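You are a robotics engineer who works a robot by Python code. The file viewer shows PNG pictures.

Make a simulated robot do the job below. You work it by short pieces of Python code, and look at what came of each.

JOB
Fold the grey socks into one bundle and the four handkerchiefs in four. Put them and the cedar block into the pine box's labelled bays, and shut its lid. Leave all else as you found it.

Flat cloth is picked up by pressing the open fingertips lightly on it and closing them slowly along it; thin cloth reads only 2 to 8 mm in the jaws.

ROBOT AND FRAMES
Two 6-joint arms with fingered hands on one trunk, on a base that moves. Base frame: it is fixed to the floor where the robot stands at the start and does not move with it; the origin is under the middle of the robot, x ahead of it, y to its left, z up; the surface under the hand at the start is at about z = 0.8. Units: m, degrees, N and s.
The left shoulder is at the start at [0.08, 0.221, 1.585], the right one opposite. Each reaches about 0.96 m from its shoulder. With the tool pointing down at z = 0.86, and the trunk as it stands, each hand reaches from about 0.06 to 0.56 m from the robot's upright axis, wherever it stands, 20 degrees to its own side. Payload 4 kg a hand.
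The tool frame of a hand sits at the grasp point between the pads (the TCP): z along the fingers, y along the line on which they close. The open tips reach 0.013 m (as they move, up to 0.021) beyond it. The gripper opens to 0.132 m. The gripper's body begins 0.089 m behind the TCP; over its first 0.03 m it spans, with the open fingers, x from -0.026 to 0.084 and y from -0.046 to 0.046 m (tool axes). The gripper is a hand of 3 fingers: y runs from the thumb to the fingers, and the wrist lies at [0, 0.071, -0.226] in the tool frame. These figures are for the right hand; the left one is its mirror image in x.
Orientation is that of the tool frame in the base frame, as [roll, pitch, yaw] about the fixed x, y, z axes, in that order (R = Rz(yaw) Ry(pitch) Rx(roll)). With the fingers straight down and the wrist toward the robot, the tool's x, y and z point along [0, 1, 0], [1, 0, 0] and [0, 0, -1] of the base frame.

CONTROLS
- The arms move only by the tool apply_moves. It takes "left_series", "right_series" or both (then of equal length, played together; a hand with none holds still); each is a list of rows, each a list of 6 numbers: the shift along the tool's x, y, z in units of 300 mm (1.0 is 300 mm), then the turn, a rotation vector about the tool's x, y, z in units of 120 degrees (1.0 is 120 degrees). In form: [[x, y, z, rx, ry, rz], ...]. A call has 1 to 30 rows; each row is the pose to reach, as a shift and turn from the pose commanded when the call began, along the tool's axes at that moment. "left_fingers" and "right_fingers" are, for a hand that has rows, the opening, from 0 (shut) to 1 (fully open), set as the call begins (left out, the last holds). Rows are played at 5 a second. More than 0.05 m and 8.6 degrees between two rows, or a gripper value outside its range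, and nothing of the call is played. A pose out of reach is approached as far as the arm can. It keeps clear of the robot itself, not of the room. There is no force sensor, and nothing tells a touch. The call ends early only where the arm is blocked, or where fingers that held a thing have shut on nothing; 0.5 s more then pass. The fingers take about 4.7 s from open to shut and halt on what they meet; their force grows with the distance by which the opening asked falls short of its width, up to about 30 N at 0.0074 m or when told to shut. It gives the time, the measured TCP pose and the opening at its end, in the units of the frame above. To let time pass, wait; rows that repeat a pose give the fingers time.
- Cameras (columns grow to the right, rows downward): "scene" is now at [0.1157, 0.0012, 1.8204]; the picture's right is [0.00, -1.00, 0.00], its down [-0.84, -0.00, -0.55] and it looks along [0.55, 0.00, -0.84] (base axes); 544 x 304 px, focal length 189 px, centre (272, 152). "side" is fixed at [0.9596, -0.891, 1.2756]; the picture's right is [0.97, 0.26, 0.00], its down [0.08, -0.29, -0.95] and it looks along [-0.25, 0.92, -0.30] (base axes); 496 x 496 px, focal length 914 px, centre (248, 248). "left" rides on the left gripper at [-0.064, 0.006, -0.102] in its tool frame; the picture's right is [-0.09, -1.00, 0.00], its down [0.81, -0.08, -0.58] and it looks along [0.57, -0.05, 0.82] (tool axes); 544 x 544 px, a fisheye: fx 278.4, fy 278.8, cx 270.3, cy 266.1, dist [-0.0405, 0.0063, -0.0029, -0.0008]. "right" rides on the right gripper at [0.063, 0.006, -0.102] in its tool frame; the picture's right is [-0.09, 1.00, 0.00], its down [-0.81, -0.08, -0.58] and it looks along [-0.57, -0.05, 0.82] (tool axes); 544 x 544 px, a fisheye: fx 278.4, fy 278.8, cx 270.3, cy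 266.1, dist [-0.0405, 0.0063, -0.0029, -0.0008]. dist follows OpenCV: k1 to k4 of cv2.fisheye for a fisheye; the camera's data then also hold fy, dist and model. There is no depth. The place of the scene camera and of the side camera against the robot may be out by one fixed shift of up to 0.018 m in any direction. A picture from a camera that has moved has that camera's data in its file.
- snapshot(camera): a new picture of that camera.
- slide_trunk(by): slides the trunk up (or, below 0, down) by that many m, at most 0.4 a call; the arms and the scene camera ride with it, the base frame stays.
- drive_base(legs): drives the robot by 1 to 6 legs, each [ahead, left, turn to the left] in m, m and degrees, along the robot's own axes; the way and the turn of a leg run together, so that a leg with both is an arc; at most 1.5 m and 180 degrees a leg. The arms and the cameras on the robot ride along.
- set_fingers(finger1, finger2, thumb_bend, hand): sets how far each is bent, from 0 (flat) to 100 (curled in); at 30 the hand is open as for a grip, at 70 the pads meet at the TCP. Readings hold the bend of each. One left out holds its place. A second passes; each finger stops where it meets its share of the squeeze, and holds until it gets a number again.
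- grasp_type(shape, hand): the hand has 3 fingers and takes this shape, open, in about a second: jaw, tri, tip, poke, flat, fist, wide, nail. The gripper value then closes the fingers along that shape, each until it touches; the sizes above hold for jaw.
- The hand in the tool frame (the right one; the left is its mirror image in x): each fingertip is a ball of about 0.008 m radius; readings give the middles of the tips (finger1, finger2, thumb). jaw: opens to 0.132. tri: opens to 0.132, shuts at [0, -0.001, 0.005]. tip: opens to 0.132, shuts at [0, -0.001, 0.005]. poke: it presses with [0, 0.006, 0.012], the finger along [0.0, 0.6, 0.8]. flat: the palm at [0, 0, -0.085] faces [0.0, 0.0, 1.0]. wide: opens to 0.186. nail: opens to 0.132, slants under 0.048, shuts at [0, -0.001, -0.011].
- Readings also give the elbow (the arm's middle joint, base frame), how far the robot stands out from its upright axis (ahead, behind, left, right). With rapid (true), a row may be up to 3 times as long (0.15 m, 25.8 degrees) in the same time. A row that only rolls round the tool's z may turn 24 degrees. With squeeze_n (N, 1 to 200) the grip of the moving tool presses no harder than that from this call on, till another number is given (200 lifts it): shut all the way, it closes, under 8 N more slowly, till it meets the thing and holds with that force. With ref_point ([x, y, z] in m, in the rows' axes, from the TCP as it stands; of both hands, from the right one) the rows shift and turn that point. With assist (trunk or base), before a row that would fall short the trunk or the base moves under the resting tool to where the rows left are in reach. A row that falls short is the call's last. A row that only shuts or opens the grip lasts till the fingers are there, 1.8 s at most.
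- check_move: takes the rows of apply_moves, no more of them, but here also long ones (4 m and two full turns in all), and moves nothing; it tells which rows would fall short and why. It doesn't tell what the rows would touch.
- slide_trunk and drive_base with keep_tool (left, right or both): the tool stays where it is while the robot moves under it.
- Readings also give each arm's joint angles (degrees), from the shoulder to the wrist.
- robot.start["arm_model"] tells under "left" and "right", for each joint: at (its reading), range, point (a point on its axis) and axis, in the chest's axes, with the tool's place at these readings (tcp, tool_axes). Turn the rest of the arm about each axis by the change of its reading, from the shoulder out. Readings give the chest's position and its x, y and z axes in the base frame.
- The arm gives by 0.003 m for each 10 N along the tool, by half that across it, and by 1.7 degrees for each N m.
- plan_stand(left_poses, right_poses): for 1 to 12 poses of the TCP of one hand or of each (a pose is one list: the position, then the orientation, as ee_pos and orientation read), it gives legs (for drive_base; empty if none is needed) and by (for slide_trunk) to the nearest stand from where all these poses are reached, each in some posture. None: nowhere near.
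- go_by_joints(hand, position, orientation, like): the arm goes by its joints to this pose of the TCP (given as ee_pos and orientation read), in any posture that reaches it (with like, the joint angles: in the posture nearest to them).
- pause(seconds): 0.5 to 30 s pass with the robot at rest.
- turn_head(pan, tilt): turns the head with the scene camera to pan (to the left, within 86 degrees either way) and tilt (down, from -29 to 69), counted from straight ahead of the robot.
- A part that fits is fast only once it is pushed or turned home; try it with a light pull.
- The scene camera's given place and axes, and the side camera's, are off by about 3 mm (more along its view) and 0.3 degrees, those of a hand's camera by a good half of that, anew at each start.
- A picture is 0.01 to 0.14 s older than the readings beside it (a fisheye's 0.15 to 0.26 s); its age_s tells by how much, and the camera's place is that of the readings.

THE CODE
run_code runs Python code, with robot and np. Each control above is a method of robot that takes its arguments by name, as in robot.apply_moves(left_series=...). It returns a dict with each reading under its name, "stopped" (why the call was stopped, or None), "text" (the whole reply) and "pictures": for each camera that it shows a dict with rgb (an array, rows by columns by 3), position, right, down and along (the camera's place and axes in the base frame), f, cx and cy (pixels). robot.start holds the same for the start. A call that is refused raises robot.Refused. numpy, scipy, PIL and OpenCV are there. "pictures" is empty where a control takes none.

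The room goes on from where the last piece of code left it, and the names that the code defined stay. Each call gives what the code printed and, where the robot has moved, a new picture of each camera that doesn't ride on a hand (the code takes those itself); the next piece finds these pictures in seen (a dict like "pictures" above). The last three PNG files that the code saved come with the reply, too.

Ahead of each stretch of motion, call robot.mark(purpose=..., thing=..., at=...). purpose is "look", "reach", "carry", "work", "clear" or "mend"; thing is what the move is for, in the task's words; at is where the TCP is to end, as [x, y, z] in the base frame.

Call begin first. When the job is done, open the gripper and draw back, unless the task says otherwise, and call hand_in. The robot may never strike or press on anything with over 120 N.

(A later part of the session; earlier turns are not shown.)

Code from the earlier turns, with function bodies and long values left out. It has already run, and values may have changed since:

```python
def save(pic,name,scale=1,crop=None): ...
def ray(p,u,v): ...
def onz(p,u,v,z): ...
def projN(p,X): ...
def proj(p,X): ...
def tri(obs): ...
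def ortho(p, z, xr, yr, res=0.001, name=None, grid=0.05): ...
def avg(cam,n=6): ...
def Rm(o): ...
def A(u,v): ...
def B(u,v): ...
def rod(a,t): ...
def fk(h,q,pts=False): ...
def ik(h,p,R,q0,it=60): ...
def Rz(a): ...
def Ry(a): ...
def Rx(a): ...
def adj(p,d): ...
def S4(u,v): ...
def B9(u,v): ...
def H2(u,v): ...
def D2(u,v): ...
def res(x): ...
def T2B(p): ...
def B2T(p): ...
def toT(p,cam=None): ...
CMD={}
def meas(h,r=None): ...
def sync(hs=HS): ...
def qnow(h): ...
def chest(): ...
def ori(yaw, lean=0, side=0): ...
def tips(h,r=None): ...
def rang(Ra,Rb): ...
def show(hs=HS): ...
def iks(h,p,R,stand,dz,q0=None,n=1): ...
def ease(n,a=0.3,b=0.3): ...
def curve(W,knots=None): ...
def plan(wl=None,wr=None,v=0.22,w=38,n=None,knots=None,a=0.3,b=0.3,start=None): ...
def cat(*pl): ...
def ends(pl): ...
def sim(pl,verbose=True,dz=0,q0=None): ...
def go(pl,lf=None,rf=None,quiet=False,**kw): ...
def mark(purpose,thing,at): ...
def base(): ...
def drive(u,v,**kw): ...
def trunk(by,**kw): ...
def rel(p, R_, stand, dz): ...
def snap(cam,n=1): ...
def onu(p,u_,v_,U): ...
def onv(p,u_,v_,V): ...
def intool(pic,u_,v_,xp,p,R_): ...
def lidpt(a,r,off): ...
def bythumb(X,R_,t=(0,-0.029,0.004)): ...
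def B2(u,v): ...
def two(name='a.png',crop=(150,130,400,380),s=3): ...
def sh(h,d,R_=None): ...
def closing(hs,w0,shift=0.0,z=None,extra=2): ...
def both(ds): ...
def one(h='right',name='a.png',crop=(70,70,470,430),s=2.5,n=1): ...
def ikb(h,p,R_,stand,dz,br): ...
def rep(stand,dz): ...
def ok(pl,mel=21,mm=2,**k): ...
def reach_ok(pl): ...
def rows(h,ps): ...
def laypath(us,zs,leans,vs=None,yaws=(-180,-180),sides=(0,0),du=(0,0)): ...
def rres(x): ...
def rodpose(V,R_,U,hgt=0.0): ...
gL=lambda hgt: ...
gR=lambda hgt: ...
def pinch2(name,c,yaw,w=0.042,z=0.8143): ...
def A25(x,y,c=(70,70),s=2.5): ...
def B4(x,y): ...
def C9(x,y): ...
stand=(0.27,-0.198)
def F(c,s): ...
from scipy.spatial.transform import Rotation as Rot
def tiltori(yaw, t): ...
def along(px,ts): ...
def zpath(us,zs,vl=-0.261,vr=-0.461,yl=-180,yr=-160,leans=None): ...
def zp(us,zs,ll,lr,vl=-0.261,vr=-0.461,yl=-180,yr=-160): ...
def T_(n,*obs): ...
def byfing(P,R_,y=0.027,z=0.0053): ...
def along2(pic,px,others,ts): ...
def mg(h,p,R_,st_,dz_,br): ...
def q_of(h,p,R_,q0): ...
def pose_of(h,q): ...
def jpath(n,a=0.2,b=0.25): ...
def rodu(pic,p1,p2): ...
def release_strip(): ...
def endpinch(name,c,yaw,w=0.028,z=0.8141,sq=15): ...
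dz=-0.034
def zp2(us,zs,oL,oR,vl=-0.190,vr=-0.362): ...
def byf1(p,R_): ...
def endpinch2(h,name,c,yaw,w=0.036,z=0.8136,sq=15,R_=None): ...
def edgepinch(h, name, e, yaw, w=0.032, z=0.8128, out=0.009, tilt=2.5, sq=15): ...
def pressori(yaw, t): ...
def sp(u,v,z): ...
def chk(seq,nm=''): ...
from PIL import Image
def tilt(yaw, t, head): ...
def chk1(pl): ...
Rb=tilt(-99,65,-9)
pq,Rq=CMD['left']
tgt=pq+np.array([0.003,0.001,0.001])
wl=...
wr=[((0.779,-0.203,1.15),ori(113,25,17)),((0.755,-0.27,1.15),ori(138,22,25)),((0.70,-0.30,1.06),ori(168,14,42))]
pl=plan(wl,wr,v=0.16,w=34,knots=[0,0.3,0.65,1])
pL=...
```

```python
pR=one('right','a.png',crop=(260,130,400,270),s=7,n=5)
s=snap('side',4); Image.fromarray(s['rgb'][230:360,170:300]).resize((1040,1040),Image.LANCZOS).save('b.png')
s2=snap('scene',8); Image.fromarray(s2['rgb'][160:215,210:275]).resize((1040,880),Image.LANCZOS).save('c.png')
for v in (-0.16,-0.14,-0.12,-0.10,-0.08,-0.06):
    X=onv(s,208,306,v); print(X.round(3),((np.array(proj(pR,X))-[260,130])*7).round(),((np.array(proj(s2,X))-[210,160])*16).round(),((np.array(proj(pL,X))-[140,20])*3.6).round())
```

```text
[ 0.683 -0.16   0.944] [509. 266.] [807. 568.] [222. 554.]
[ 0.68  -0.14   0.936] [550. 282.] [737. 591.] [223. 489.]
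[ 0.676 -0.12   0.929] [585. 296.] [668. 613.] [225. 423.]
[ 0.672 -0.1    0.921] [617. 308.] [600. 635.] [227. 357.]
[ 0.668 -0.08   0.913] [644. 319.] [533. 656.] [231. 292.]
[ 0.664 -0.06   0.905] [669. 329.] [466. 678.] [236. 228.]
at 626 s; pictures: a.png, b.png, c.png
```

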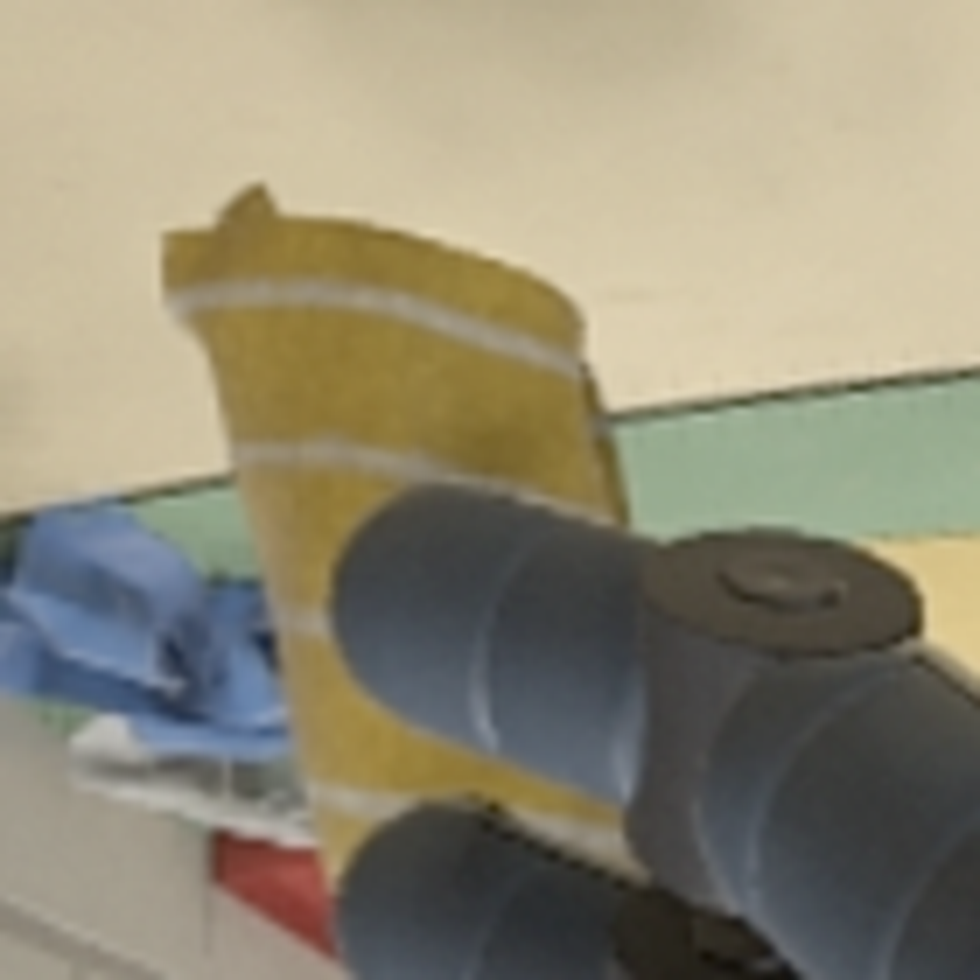

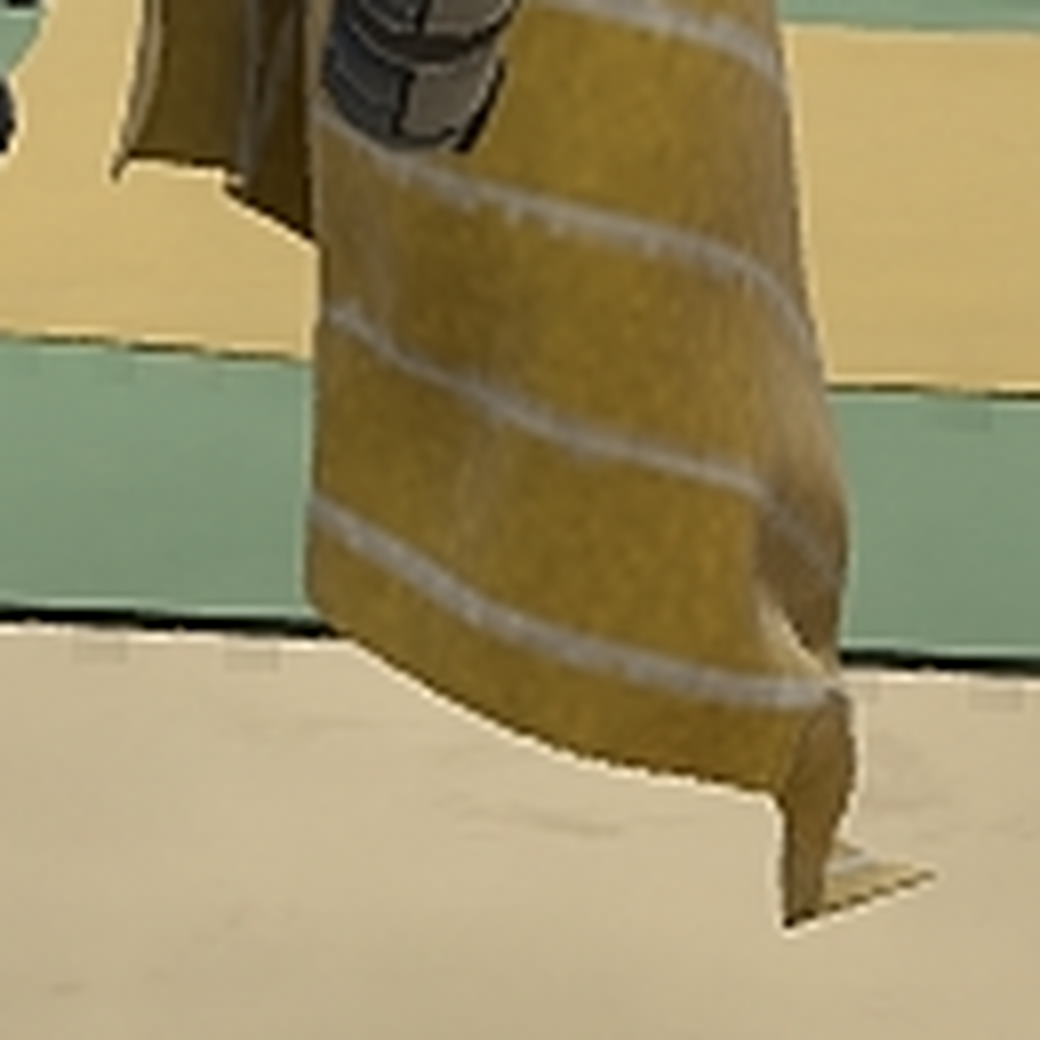

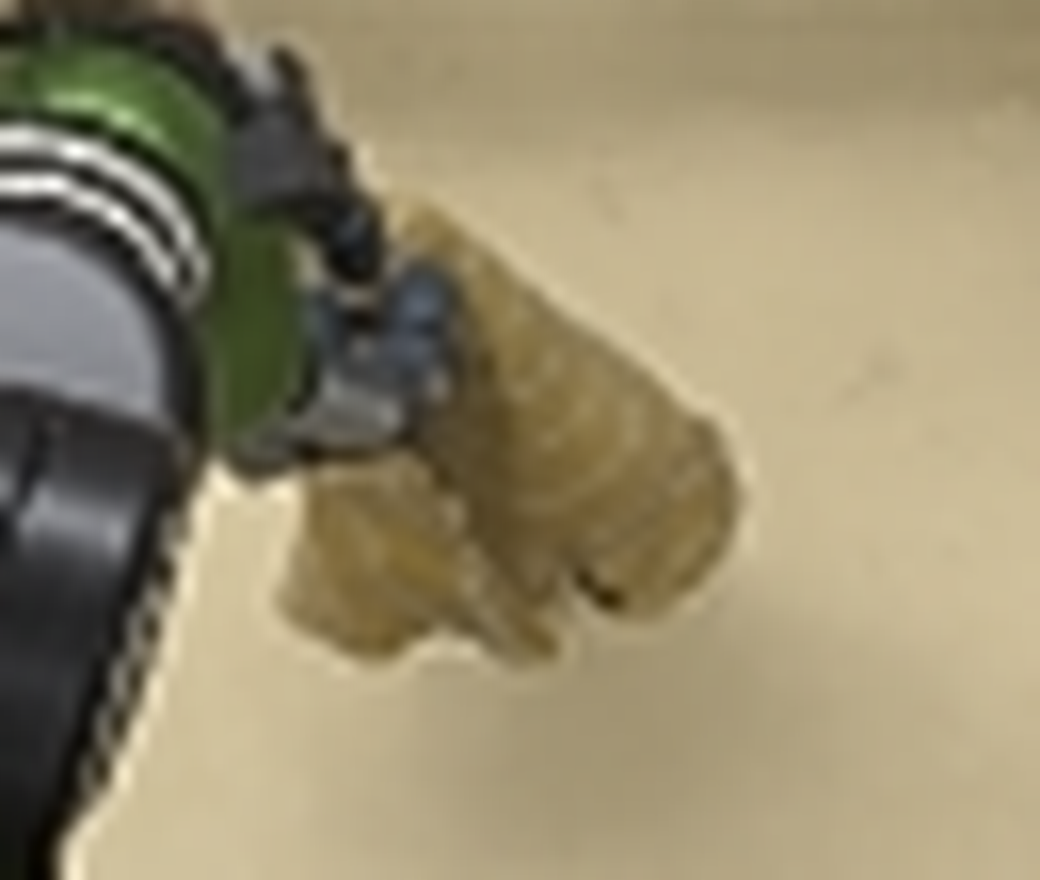

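```python
fl=F((140,20),3.6); fr=F((260,130),7); fs=F((170,230),8); fc=F((210,160),16)
T_('A',(pL,*fl(161,413)),(s,*fs(115,180)))
T_('A scene',(s2,*fc(548,657)),(s,*fs(115,180)))
T_('C lobe',(pR,*fr(581,320)),(s,*fs(308,595)))
T_('hem low',(pR,*fr(262,184)),(s,*fs(787,925)))
T_('D',(pR,*fr(163,233)),(s,*fs(935,876)))
for z in (0.91,0.92,0.93,0.94):
    print(z,[onz(s2,*fc(*q),z).round(3) for q in ((575,565),(620,612),(680,600),(735,510))])
pL=snap('left',6); im=pL['rgb'][120:260,190:330]; im=(255*(im/255.)**0.7).astype(np.uint8); Image.fromarray(im).resize((980,980),Image.LANCZOS).save('a.png')
```

```text
A [ 0.648 -0.098  0.98 ] [0.0014 0.0014]
A scene [ 0.646 -0.092  0.978] [0.0014 0.0014]
C lobe [ 0.677 -0.123  0.933] [0.001 0.001]
hem low [ 0.736 -0.098  0.878] [0.0001 0.0001]
D [ 0.756 -0.1    0.887] [0.0006 0.0006]
0.91 [array([ 0.699, -0.087,  0.91 ]), array([ 0.685, -0.102,  0.91 ]), array([ 0.688, -0.119,  0.91 ]), array([ 0.716, -0.134,  0.91 ])]
0.92 [array([ 0.695, -0.089,  0.92 ]), array([ 0.681, -0.103,  0.92 ]), array([ 0.685, -0.12 ,  0.92 ]), array([ 0.712, -0.135,  0.92 ])]
0.93 [array([ 0.691, -0.09 ,  0.93 ]), array([ 0.678, -0.104,  0.93 ]), array([ 0.681, -0.121,  0.93 ]), array([ 0.709, -0.135,  0.93 ])]
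0.94 [array([ 0.688, -0.091,  0.94 ]), array([ 0.674, -0.105,  0.94 ]), array([ 0.678, -0.122,  0.94 ]), array([ 0.705, -0.136,  0.94 ])]
at 626 s; pictures: a.png
```

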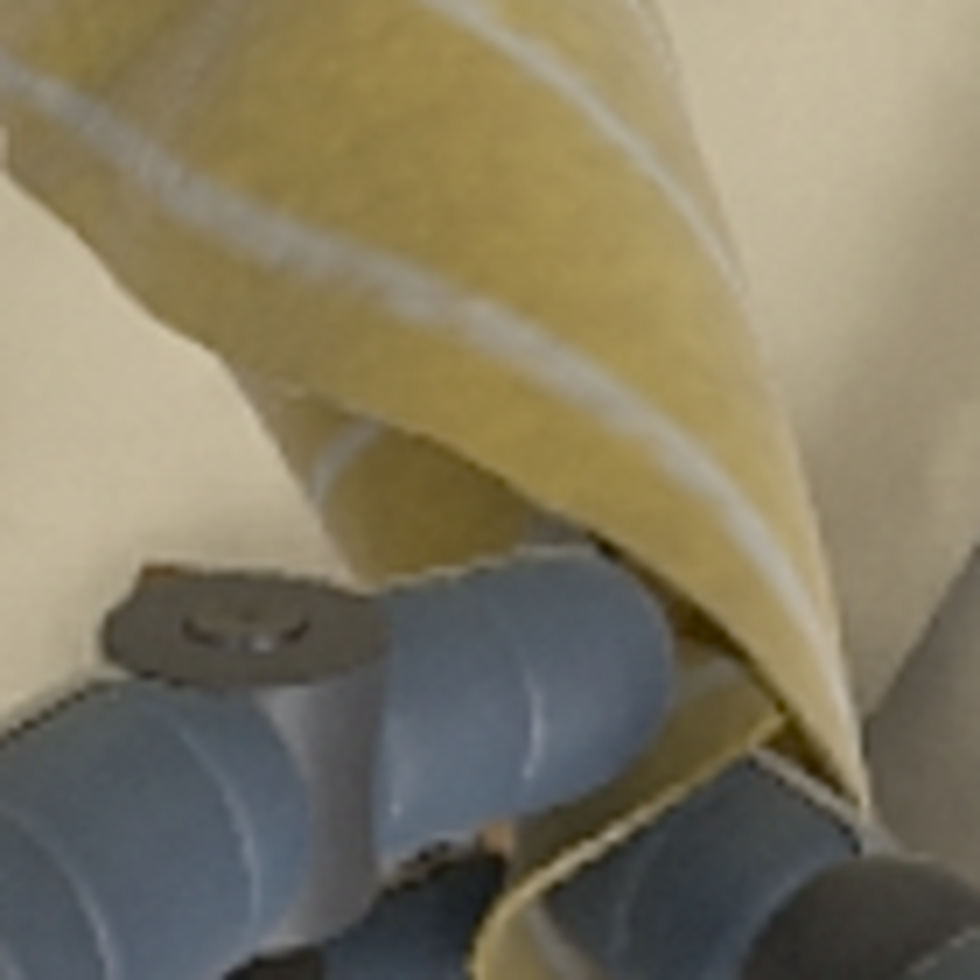

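```python
def mm(h,p,R_,br): 
    m,q=ikb(h,p,R_,stand,dz,br); return (round(m),None if q is None else q.round().astype(int).tolist())
print('L pos hang/drag/arc')
for p_,o in (((0.77,-0.06,1.05),(145,15,-10)),((0.77,-0.06,1.05),(150,15,0)),((0.65,-0.06,0.92),(145,5,-10)),((0.51,-0.06,0.83),(135,0,-10)),((0.51,-0.06,0.83),(135,-10,-10)),((0.60,-0.06,0.9),(138,0,-10)),((0.70,-0.06,0.825),(140,0,0)),((0.70,-0.06,0.825),(150,0,0))):
    print(p_,o,mm('left',p_,ori(*o),1))
print('R neg')
for p_,o in (((0.77,-0.27,1.05),(178,15,10)),((0.65,-0.27,0.92),(178,5,10)),((0.51,-0.27,0.83),(180,0,10)),((0.51,-0.27,0.83),(180,-10,10)),((0.60,-0.27,0.9),(180,0,10)),((0.70,-0.27,0.825),(182,0,0))):
    print(p_,o,mm('right',p_,ori(*o),-1))
print('centre pinch')
for v in (-0.16,-0.0):
  for z in (0.813,0.88,0.96):
    print(v,z,'L',mm('left',(0.705,v,z),ori(90,-10,0),1),'R',mm('right',(0.65,v,z),ori(90,10,0),-1),mm('right',(0.65,v,z),ori(90,10,15),-1))
print('bay')
for p_,o in (((0.70,-0.45,1.02),(90,15,0)),((0.83,-0.58,1.0),(90,15,0)),((0.84,-0.63,0.95),(90,10,0)),((0.84,-0.715,0.87),(90,5,-10)),((0.84,-0.715,0.87),(90,10,-10))):
    print(p_,o,mm('right',p_,ori(*o),-1))
print('rod L pos',[(o,mm('left',(0.889,0.083,1.276),ori(*o),1)) for o in ((180,14,0),(172,14,0),(168,14,10),(170,14,-10),(165,14,0))])
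```

```text
L pos hang/drag/arc
(0.77, -0.06, 1.05) (145, 15, -10) (29, [-1, -11, 118, 32, -58, 143])
(0.77, -0.06, 1.05) (150, 15, 0) (18, [-9, -10, 119, 14, -57, 154])
(0.65, -0.06, 0.92) (145, 5, -10) (38, [-1, -24, 109, 39, -50, 133])
(0.51, -0.06, 0.83) (135, 0, -10) (31, [3, -35, 100, 54, -48, 103])
(0.51, -0.06, 0.83) (135, -10, -10) (36, [3, -30, 99, 46, -58, 115])
(0.6, -0.06, 0.9) (138, 0, -10) (38, [1, -27, 109, 43, -56, 123])
(0.7, -0.06, 0.825) (140, 0, 0) (41, [-7, -9, 84, 30, -44, 131])
(0.7, -0.06, 0.825) (150, 0, 0) (25, [-9, -10, 85, 21, -39, 147])
R neg
(0.77, -0.27, 1.05) (178, 15, 10) (24, [-22, -9, 117, -16, -55, -148])
(0.65, -0.27, 0.92) (178, 5, 10) (35, [-29, -21, 109, -20, -46, -137])
(0.51, -0.27, 0.83) (180, 0, 10) (35, [-51, -31, 100, -39, -42, -102])
(0.51, -0.27, 0.83) (180, -10, 10) (38, [-40, -28, 100, -17, -44, -128])
(0.6, -0.27, 0.9) (180, 0, 10) (35, [-32, -25, 109, -18, -46, -137])
(0.7, -0.27, 0.825) (182, 0, 0) (32, [-28, -7, 82, -25, -41, -140])
centre pinch
-0.16 0.813 L (43, [-16, 10, 60, 43, -72, 95]) R (18, [-52, 12, 57, -30, -97, -31]) (28, [-46, 3, 70, -23, -87, -35])
-0.16 0.88 L (33, [-16, 6, 77, 41, -82, 104]) R (6, [-52, 7, 75, -32, -109, -38]) (17, [-46, 0, 86, -23, -98, -40])
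-0.16 0.96 L (23, [-16, 4, 92, 41, -92, 113]) R (-5, [-52, 6, 90, -35, -120, -46]) (4, [-46, -1, 100, -25, -111, -46])
-0.0 0.813 L (28, [7, 8, 63, 39, -87, 79]) R (-99, None) (14, [-59, 31, 29, -20, -79, -19])
-0.0 0.88 L (18, [7, 4, 79, 39, -97, 87]) R (12, [-62, 38, 27, -25, -98, -21]) (19, [-59, 22, 56, -20, -96, -26])
-0.0 0.96 L (8, [7, 2, 94, 41, -107, 96]) R (-2, [-62, 29, 57, -28, -117, -30]) (5, [-59, 19, 74, -21, -110, -31])
bay
(0.7, -0.45, 1.02) (90, 15, 0) (19, [-8, -13, 119, -42, -96, -85])
(0.83, -0.58, 1.0) (90, 15, 0) (35, [12, 8, 94, -37, -80, -97])
(0.84, -0.63, 0.95) (90, 10, 0) (42, [17, 14, 78, -37, -73, -99])
(0.84, -0.715, 0.87) (90, 5, -10) (29, [22, 26, 44, -55, -57, -84])
(0.84, -0.715, 0.87) (90, 10, -10) (35, [23, 22, 50, -54, -54, -83])
rod L pos [((180, 14, 0), (-3, [8, 24, 120, 7, -90, 175])), ((172, 14, 0), (4, [10, 24, 119, 13, -91, 168])), ((168, 14, 10), (12, [6, 24, 120, 6, -91, 160])), ((170, 14, -10), (1, [15, 25, 117, 24, -90, 171])), ((165, 14, 0), (10, [11, 25, 119, 18, -92, 162]))]
at 626 s; pictures: none, as the robot has not moved
```

```python
def chkseq(seq):
    pl={'left':[(np.array(a,float),b) for a,b,c,d in seq],'right':[(np.array(c,float),d) for a,b,c,d in seq]}
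    r=robot.check_move(**{h+'_series':rows(h,ps) for h,ps in pl.items()}); t=r['text']
    return t[:t.find('left fingertips')].replace('\n',' ')[:520]
RA=tilt(140,65,50)
roll=[((0.74,-0.06,1.12),tilt(y,t,-15),(0.70,-0.20,1.02),ori(170,15,40)) for y,t in ((-130,35),(-90,48),(-50,52),(-10,52),(30,48),(70,40),(110,25),(145,16))]
print([mm('left',a,b,-1 if i<3 else 1) for i,(a,b,c,d) in enumerate(roll)])
print(chkseq(roll))
for v in (-0.16,-0.22):
  for ll,lr,sep in ((-10,10,0.055),(-12,12,0.06),(-15,15,0.06)):
    seq=roll+[((0.72,-0.05,0.95),ori(120,0,0),(0.62,-0.3,0.95),ori(130,10,15)),((0.65+sep,v,0.86),ori(90,ll,0),(0.65,v,0.86),ori(90,lr,5)),((0.65+sep,v,0.813),ori(90,ll,0),(0.65,v,0.813),ori(90,lr,0)),((0.65+sep,v,0.88),ori(90,ll,0),(0.65,v,0.88),ori(90,lr,12)),((0.65+sep,v,0.95),ori(90,ll,0),(0.65,v,0.95),ori(90,lr,22))]
    print(v,ll,lr,sep,chkseq(seq))
```

```text
[(15, [-25, -18, 132, -46, -72, -95]), (15, [-26, -18, 132, -44, -87, -55]), (14, [-19, -16, 133, -23, -101, -28]), (7, [-9, -14, 133, 5, -108, -1]), (8, [0, -13, 131, 32, -107, 31]), (17, [5, -13, 130, 49, -95, 65]), (16, [2, -12, 131, 45, -81, 109]), (15, [-5, -12, 132, 22, -70, 151])]
every row is in reach 
-0.16 -10 10 0.055 left hand would fall short: row 10, 11 (row 10: the arm would meet the other arm; short by 0.014 m and 3.0 degrees; another posture of the arm reaches the last pose; with assist the robot looks for a place from which the rows are in reach) right hand would fall short: row 10, 11 (row 10: the arm would meet the other arm; short by 0.016 m and 4.0 degrees; another posture of the arm reaches the last pose; with assist the robot looks for a place from which the rows are in reach) 
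-0.16 -12 12 0.06 left hand would fall short: row 10, 11 (row 10: the arm would meet the other arm; short by 0.021 m and 5.0 degrees; another posture of the arm reaches the last pose; with assist the robot looks for a place from which the rows are in reach) right hand would fall short: row 10, 11 (row 10: the arm would meet the other arm; short by 0.01 m and 2.0 degrees; another posture of the arm reaches the last pose; with assist the robot looks for a place from which the rows are in reach) 
-0.16 -15 15 0.06 left hand would fall short: row 11 (row 11: the arm would meet the other arm; short by 0.038 m and 0.0 degrees; another posture of the arm reaches the last pose; with assist the robot looks for a place from which the rows are in reach) right hand would fall short: row 10, 11 (row 10: the arm would meet the other arm; short by 0.011 m and 2.0 degrees; another posture of the arm reaches the last pose; with assist the robot looks for a place from which the rows are in reach) 
-0.22 -10 10 0.055 left hand would fall short: row 11 (row 11: the arm would meet the other arm; short by 0.041 m and 0.0 degrees; another posture of the arm reaches the last pose; with assist the robot looks for a place from which the rows are in reach) right hand would fall short: row 10, 11, 12 (row 10: the arm would meet the other arm; short by 0.008 m and 2.0 degrees; another posture of the arm reaches the last pose; with assist the robot looks for a place from which the rows are in reach) 
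-0.22 -12 12 0.06 left hand would fall short: row 11 (row 11: the arm would meet the other arm; short by 0.044 m and 0.0 degrees; another posture of the arm reaches the last pose; with assist the robot looks for a place from which the rows are in reach) 
-0.22 -15 15 0.06 every row is in reach
at 626 s; pictures: scene, side
```

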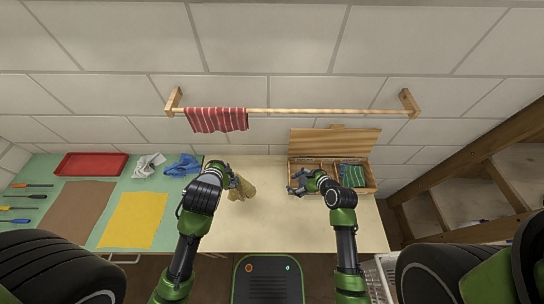

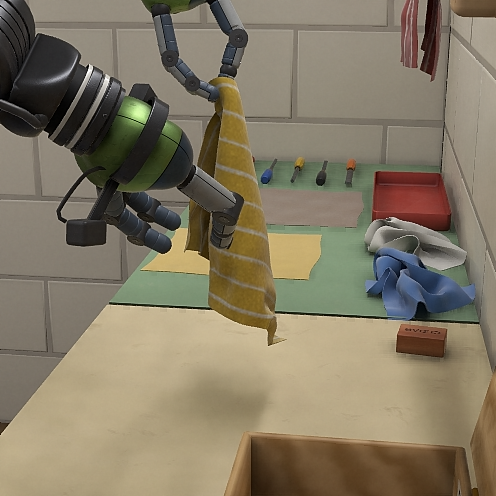

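```python
def hd(a): return np.array([np.cos(np.radians(a)),np.sin(np.radians(a)),0])
for c in ((0.65,-0.16),(0.65,-0.08)):
 for yaw in (105,112,120):
  for t,sep in ((10,0.06),(13,0.06)):
    e=hd(yaw-90); pr=np.array([c[0],c[1],0]); plq=pr+sep*e; Z=np.array([0,0,1.])
    RL=tilt(yaw,t,yaw+90); RR=tilt(yaw,t,yaw-90)
    RR2=Rot.from_rotvec(e*np.radians(12)).as_matrix()@RR
    seq=roll+[((0.72,-0.0,0.95),ori(120,0,0),(0.62,-0.3,0.95),ori(130,10,15))]+[(plq+Z*z,RL,pr+Z*z,R_) for z,R_ in ((0.86,RR),(0.813,RR),(0.88,RR),(0.95,RR2))]
    print(c,yaw,t,sep,chkseq(seq)[:150],mm('right',pr+Z*0.95,RR2,-1)[0],mm('left',plq+Z*0.95,RL,1)[0])
```

```text
(0.65, -0.16) 105 10 0.06 left hand would fall short: row 11 (row 11: the arm would meet the other arm; short by 0.037 m and 0.0 degrees; another posture of the arm reaches the 11 31
(0.65, -0.16) 105 13 0.06 left hand would fall short: row 10 (row 10: the arm would meet the other arm; short by 0.006 m and 1.0 degrees; another posture of the arm reaches the 12 30
(0.65, -0.16) 112 10 0.06 right hand would fall short: row 12 (row 12: the arm would meet the other arm; short by 0.026 m and 0.0 degrees; another posture of the arm reaches th 14 35
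(0.65, -0.16) 112 13 0.06 every row is in reach  16 33
(0.65, -0.16) 120 10 0.06 every row is in reach  18 39
(0.65, -0.16) 120 13 0.06 every row is in reach  21 37
(0.65, -0.08) 105 10 0.06 left hand would fall short: row 10, 11 (row 10: the arm would meet the other arm; short by 0.011 m and 2.0 degrees; another posture of the arm reaches 9 24
(0.65, -0.08) 105 13 0.06 left hand would fall short: row 10, 11 (row 10: the arm would meet the other arm; short by 0.008 m and 1.0 degrees; another posture of the arm reaches 10 22
(0.65, -0.08) 112 10 0.06 right hand would fall short: row 10 (row 10: the arm would meet the other arm; short by 0.014 m and 1.0 degrees; no clear posture reaches the last pos 12 27
(0.65, -0.08) 112 13 0.06 left hand would fall short: row 11 (row 11: the arm would meet the other arm; short by 0.037 m and 0.0 degrees; another posture of the arm reaches the 14 25
(0.65, -0.08) 120 10 0.06 left hand would fall short: row 11 (row 11: the arm would meet the other arm; short by 0.038 m and 0.0 degrees; another posture of the arm reaches the 16 31
(0.65, -0.08) 120 13 0.06 left hand would fall short: row 10 (row 10: the arm would meet the other arm; short by 0.009 m and 1.0 degrees; another posture of the arm reaches the 18 29
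at 626 s; pictures: scene, side
```

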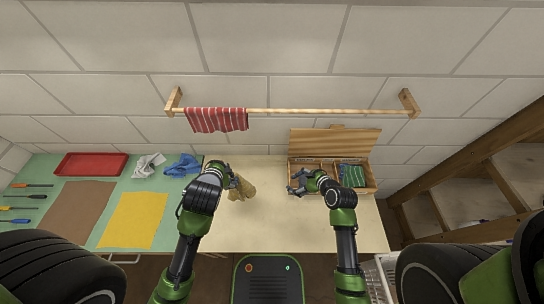

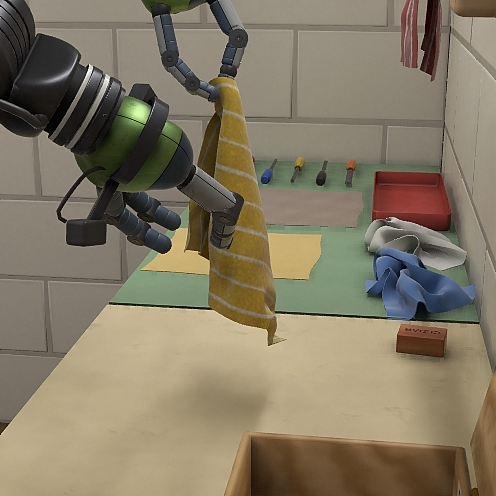

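```python
RA=tilt(145,65,55)
wl=[((0.72,-0.065,1.15),ori(-168,20,-12)),((0.76,-0.06,1.15),ori(-168,20,-12))]
wr=[((0.675,-0.23,1.035),tilt(156,55,66)),((0.688,-0.137,1.008),RA)]
pl=plan(wl,wr,v=0.12,w=28,b=0.5)
if ok(pl) and reach_ok(pl):
    mark('mend','yellow handkerchief',wr[-1][0])
    r=go(pl,rf=0.03)
    pR=one('right','a.png',crop=(140,120,400,380),s=3.6,n=4)
    pL=one('left','c.png',crop=(140,20,400,280),s=3.6,n=3)
    s=snap('side',3); Image.fromarray(s['rgb'][150:370,140:360]).resize((990,990),Image.LANCZOS).save('b.png')
```

```text
sim left n 11 margin 3 (0, array([ -19.,  -22.,  144.,  -19.,  -66., -142.])) max joint step 2 err 0.0001 end [ -12.  -10.  134.  -13.  -67. -149.]
sim right n 11 margin 18 (0, array([   0.,  -24.,  124.,   25.,  -47., -154.])) max joint step 27 err 0.0001 end [-43. -22. 104. -67. -32. -32.]
t 628.5 stopped None base [ 0.2698 -0.1976] 0.18 chest z 1.5507
left p [ 0.7596 -0.0598  1.1506] err mm [-0.4  0.2  0.6] deg 0.32 w 0.0 bend [72.0, 71.0, 70.0] q [ -12.5  -10.6  135.1  -13.3  -67.  -148.7]
   tips [[0.7567, -0.0501, 1.142], [0.7588, -0.0738, 1.1461], [0.7668, -0.0593, 1.148]] tool [[-0.0121, 0.0025, 0.005], [0.0118, 0.0059, 0.0065], [0.0002, -0.006, 0.0048]]
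right p [ 0.6875 -0.1362  1.0092] err mm [-0.5  0.8  1.2] deg 0.10 w 0.0293 bend [61.0, 60.0, 61.0] q [-43.9 -22.6 104.6 -67.2 -32.5 -31.8]
   tips [[0.6688, -0.1224, 0.9956], [0.6748, -0.114, 1.0181], [0.7089, -0.1473, 1.0078]] tool [[0.0121, 0.0232, 0.0064], [-0.0127, 0.0231, 0.0062], [-0.0001, -0.0239, 0.0035]]
at 629 s; pictures: scene, side, a.png, c.png, b.png
```

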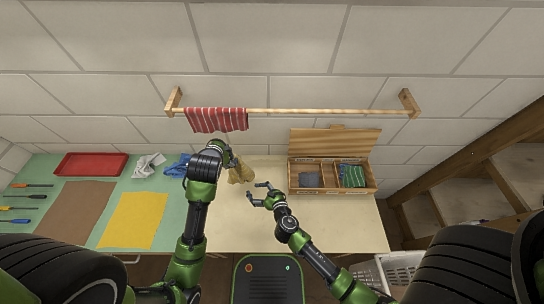

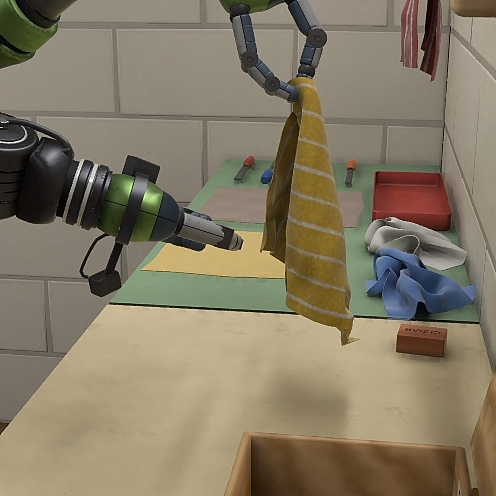

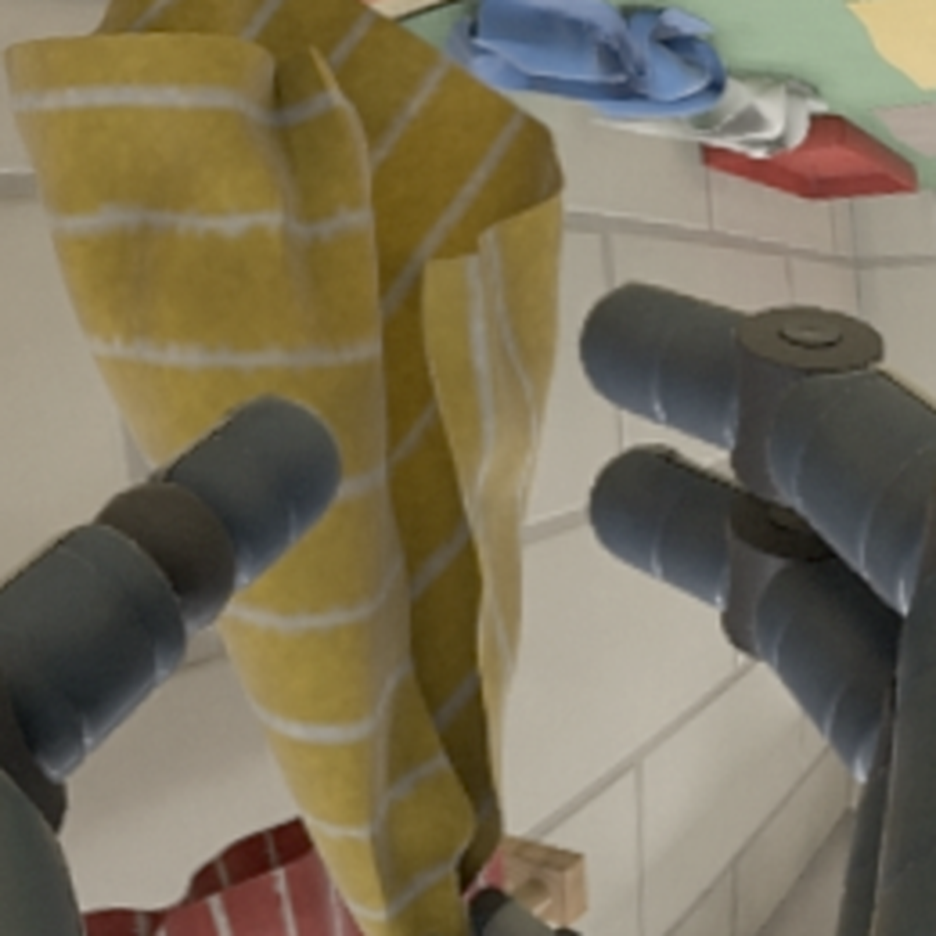

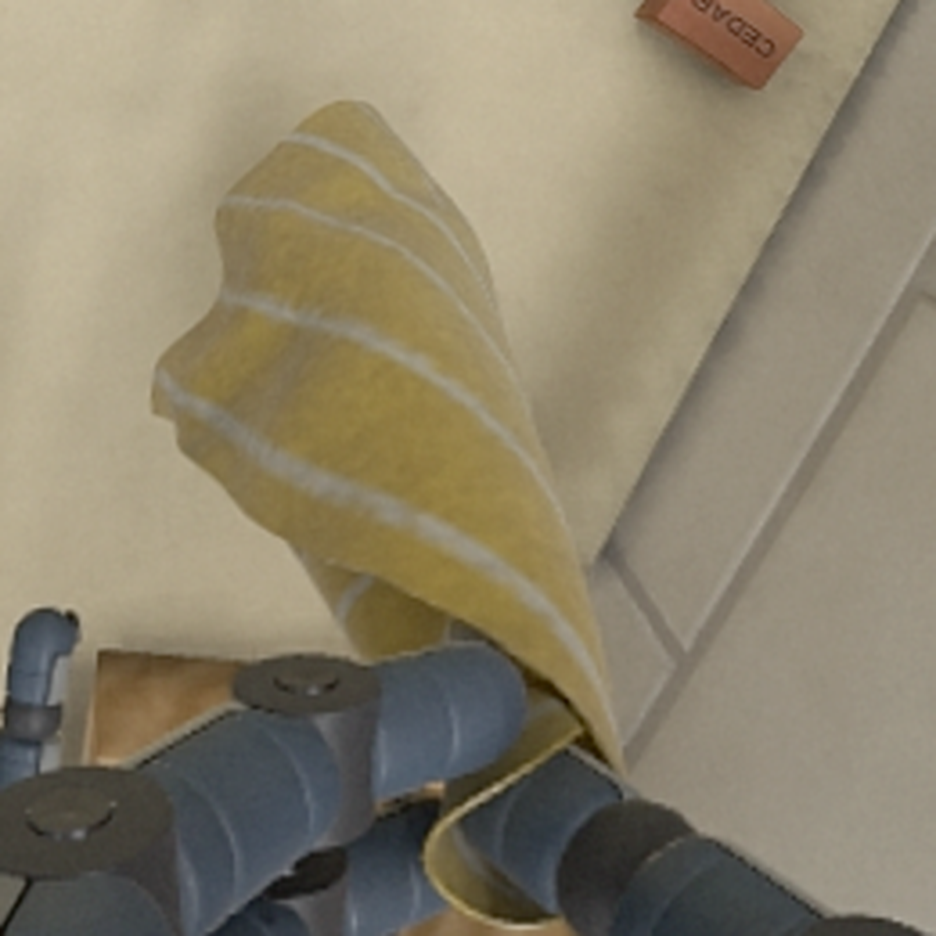

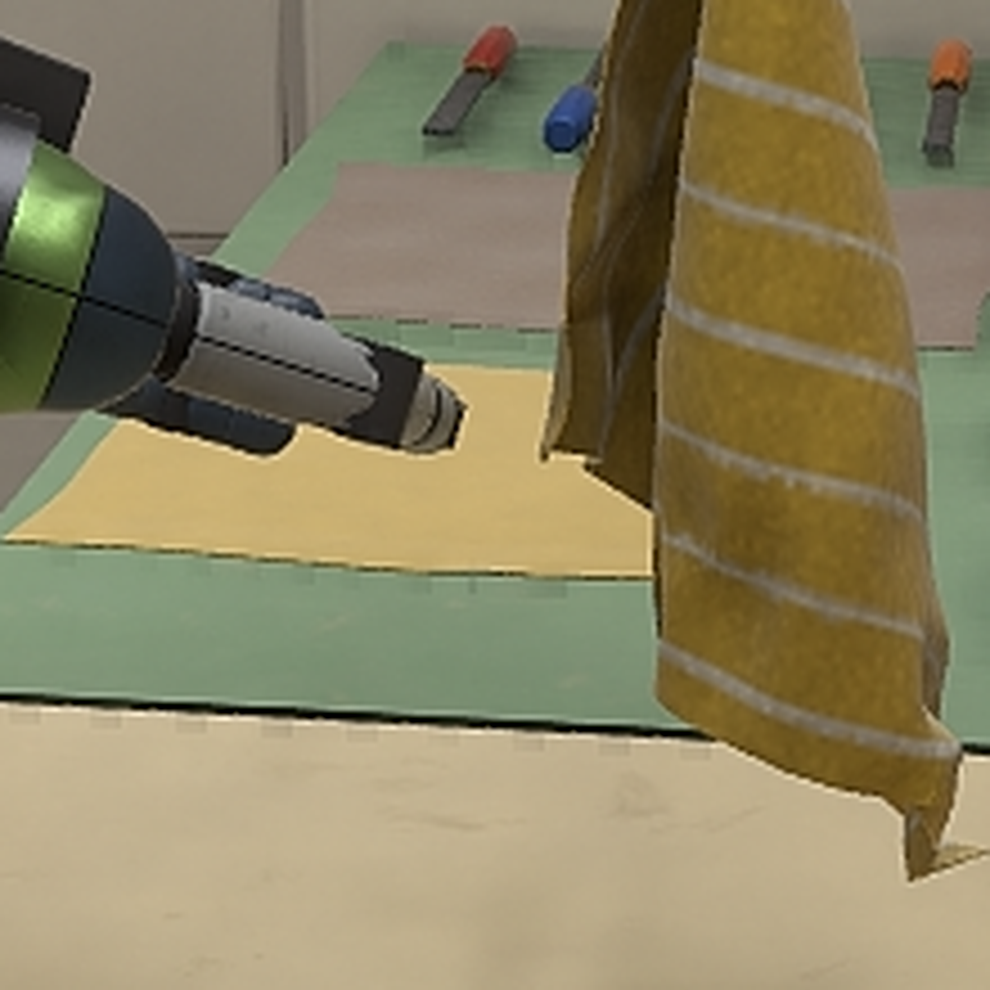

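```python
fl=F((140,20),3.6); fr=F((140,120),3.6); fs=F((140,150),4.5)
T_('A',(pL,*fl(152,413)),(pR,*fr(424,260)),(s,*fs(543,461)))
T_('A LR',(pL,*fl(152,413)),(pR,*fr(424,260)))
T_('stripe1',(pL,*fl(160,372)),(pR,*fr(473,254)))
T_('stripe2',(pL,*fl(221,298)),(pR,*fr(490,230)))
T_('edge',(pR,*fr(432,365)),(s,*fs(556,385)))
for z in (0.925,0.935,0.945): print('C',onz(pR,*fr(315,48),z).round(3))
```

```text
A [ 0.728 -0.089  0.979] [0.0012 0.0023 0.0024]
A LR [ 0.73  -0.09   0.977] [0.001 0.001]
stripe1 [ 0.729 -0.077  0.976] [0.0002 0.0002]
stripe2 [ 0.739 -0.056  0.969] [0. 0.]
edge [ 0.73  -0.09   0.998] [0.0012 0.0012]
C [ 0.763 -0.081  0.925]
C [ 0.742 -0.103  0.935]
C [ 0.721 -0.124  0.945]
at 629 s; pictures: none, as the robot has not moved
```

```python
RA=tilt(152,66,62)
wr=[((0.708,-0.108,1.003),RA),((0.7235,-0.077,0.997),RA)]
pl=plan(None,wr,v=0.08,w=28,b=0.5)
if ok(pl) and reach_ok(pl):
    mark('mend','yellow handkerchief',wr[-1][0])
    r=go(pl)
    pR=one('right','a.png',crop=(140,120,400,380),s=3.6,n=3)
    pL=one('left','c.png',crop=(100,40,360,300),s=3.6,n=3)
```

```text
sim right n 7 margin 44 (0, array([-42., -22., 103., -66., -30., -34.])) max joint step 5 err 0.0000 end [-42. -12.  94. -63. -24. -37.]
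t 631.0 stopped None base [ 0.2698 -0.1976] 0.18 chest z 1.5507
right p [ 0.7235 -0.0766  0.9985] err mm [0.  0.4 1.5] deg 0.21 w 0.0293 bend [61.0, 60.0, 61.0] q [-42.1 -12.7  94.5 -64.1 -24.  -36.5]
   tips [[0.7035, -0.0649, 0.9848], [0.7081, -0.0563, 1.0076], [0.7461, -0.085, 0.9972]] tool [[0.0121, 0.0232, 0.0064], [-0.0127, 0.0231, 0.0062], [-0.0001, -0.0239, 0.0035]]
at 631 s; pictures: scene, side, a.png, c.png
```

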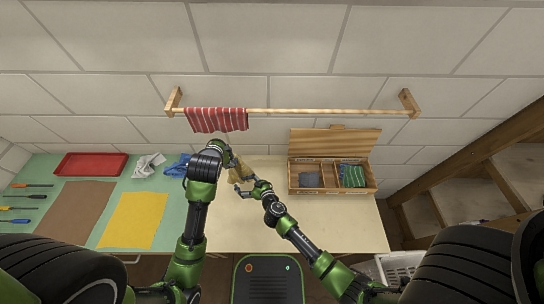

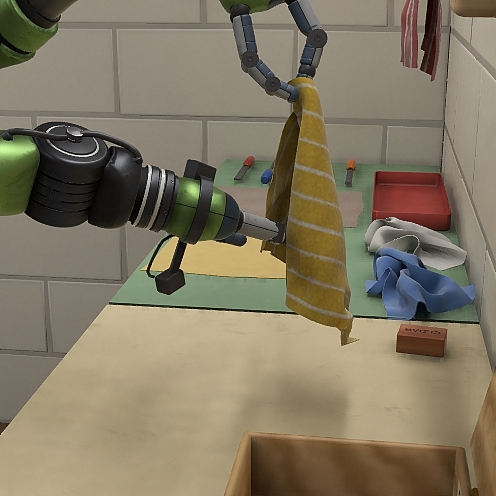

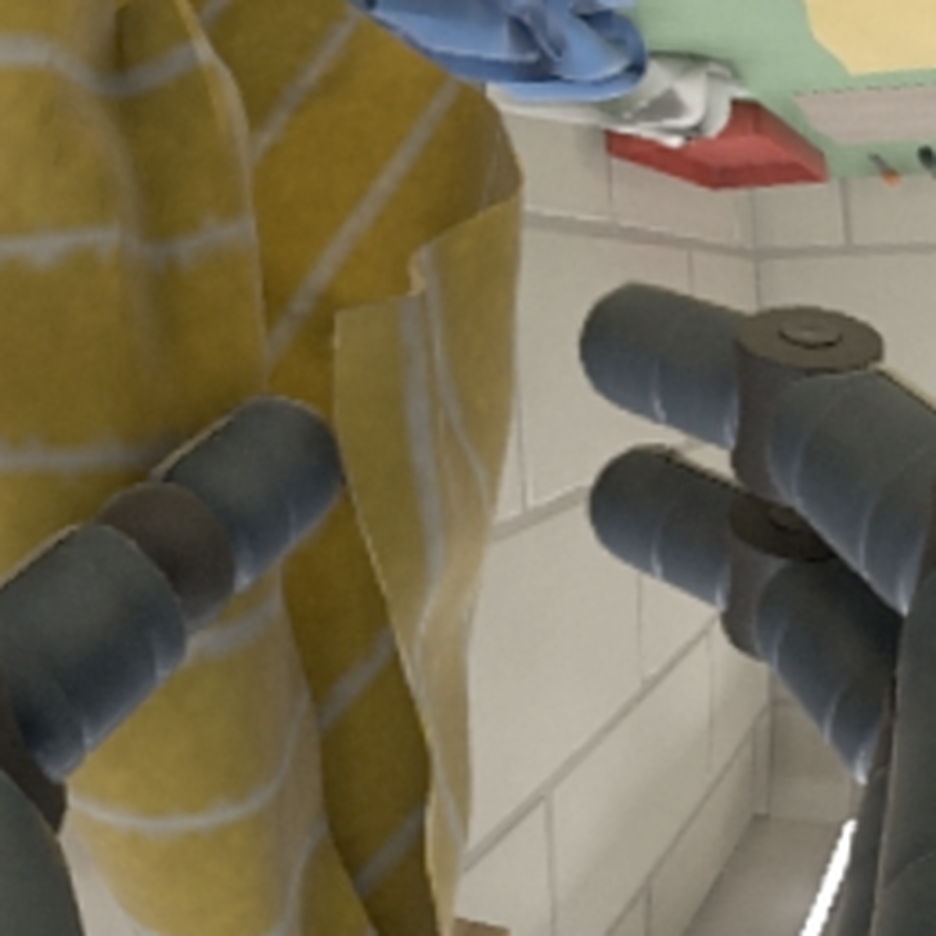

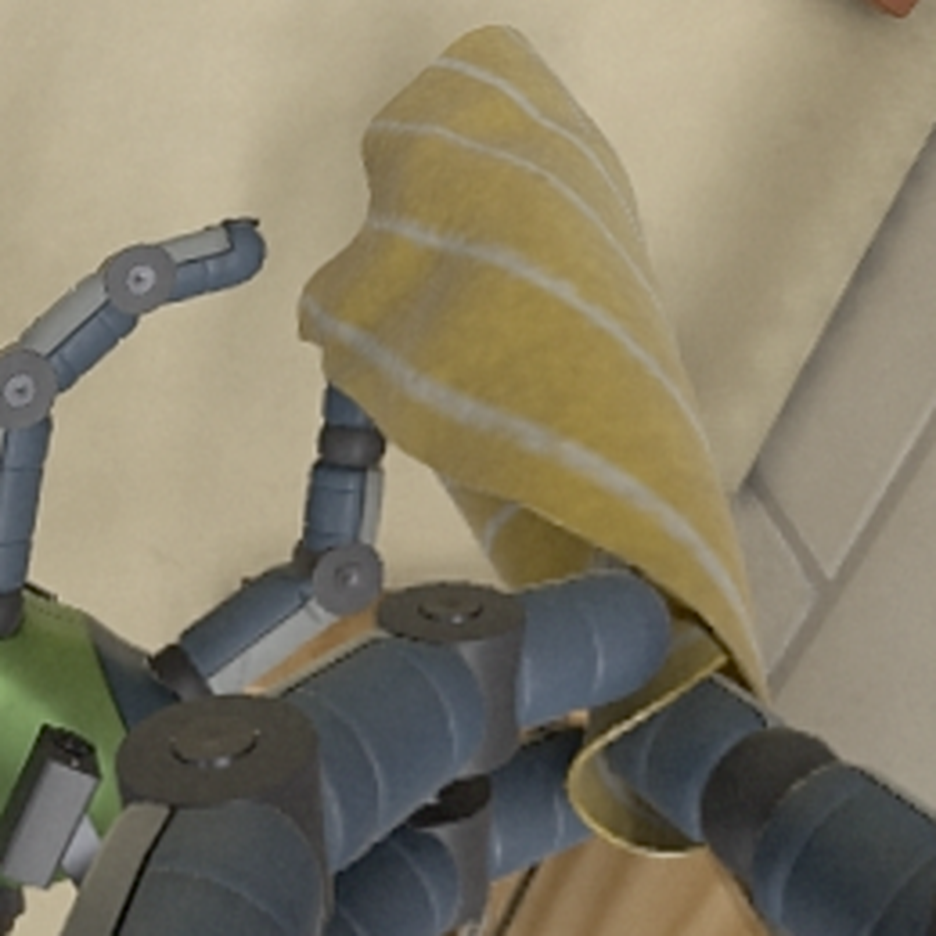

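```python
pq,Rq=CMD['right']; tgt=pq+np.array([0.006,0.001,-0.001])
mark('mend','yellow handkerchief',tgt)
r=go({'right':[(pq+(tgt-pq)*min(1,(i+1)/3),Rq) for i in range(7)]},rf=0,squeeze_n=14)
pR=one('right','a.png',crop=(140,120,400,380),s=3.6,n=2)
pL=one('left','c.png',crop=(100,40,360,300),s=3.6,n=2)
```

```text
t 633.0 stopped None base [ 0.2698 -0.1976] 0.18 chest z 1.5507
right p [ 0.729  -0.0753  0.9971] err mm [-0.5  0.7  1.1] deg 0.21 w 0.0 bend [71.0, 70.0, 70.0] q [-41.6 -11.9  93.5 -63.9 -23.5 -36.9]
   tips [[0.7246, -0.0727, 0.9841], [0.7291, -0.0623, 1.0057], [0.7381, -0.0743, 0.9953]] tool [[0.0118, 0.0051, 0.0054], [-0.0125, 0.006, 0.0071], [-0.0004, -0.0076, 0.0054]]
at 634 s; pictures: scene, side, a.png, c.png
```

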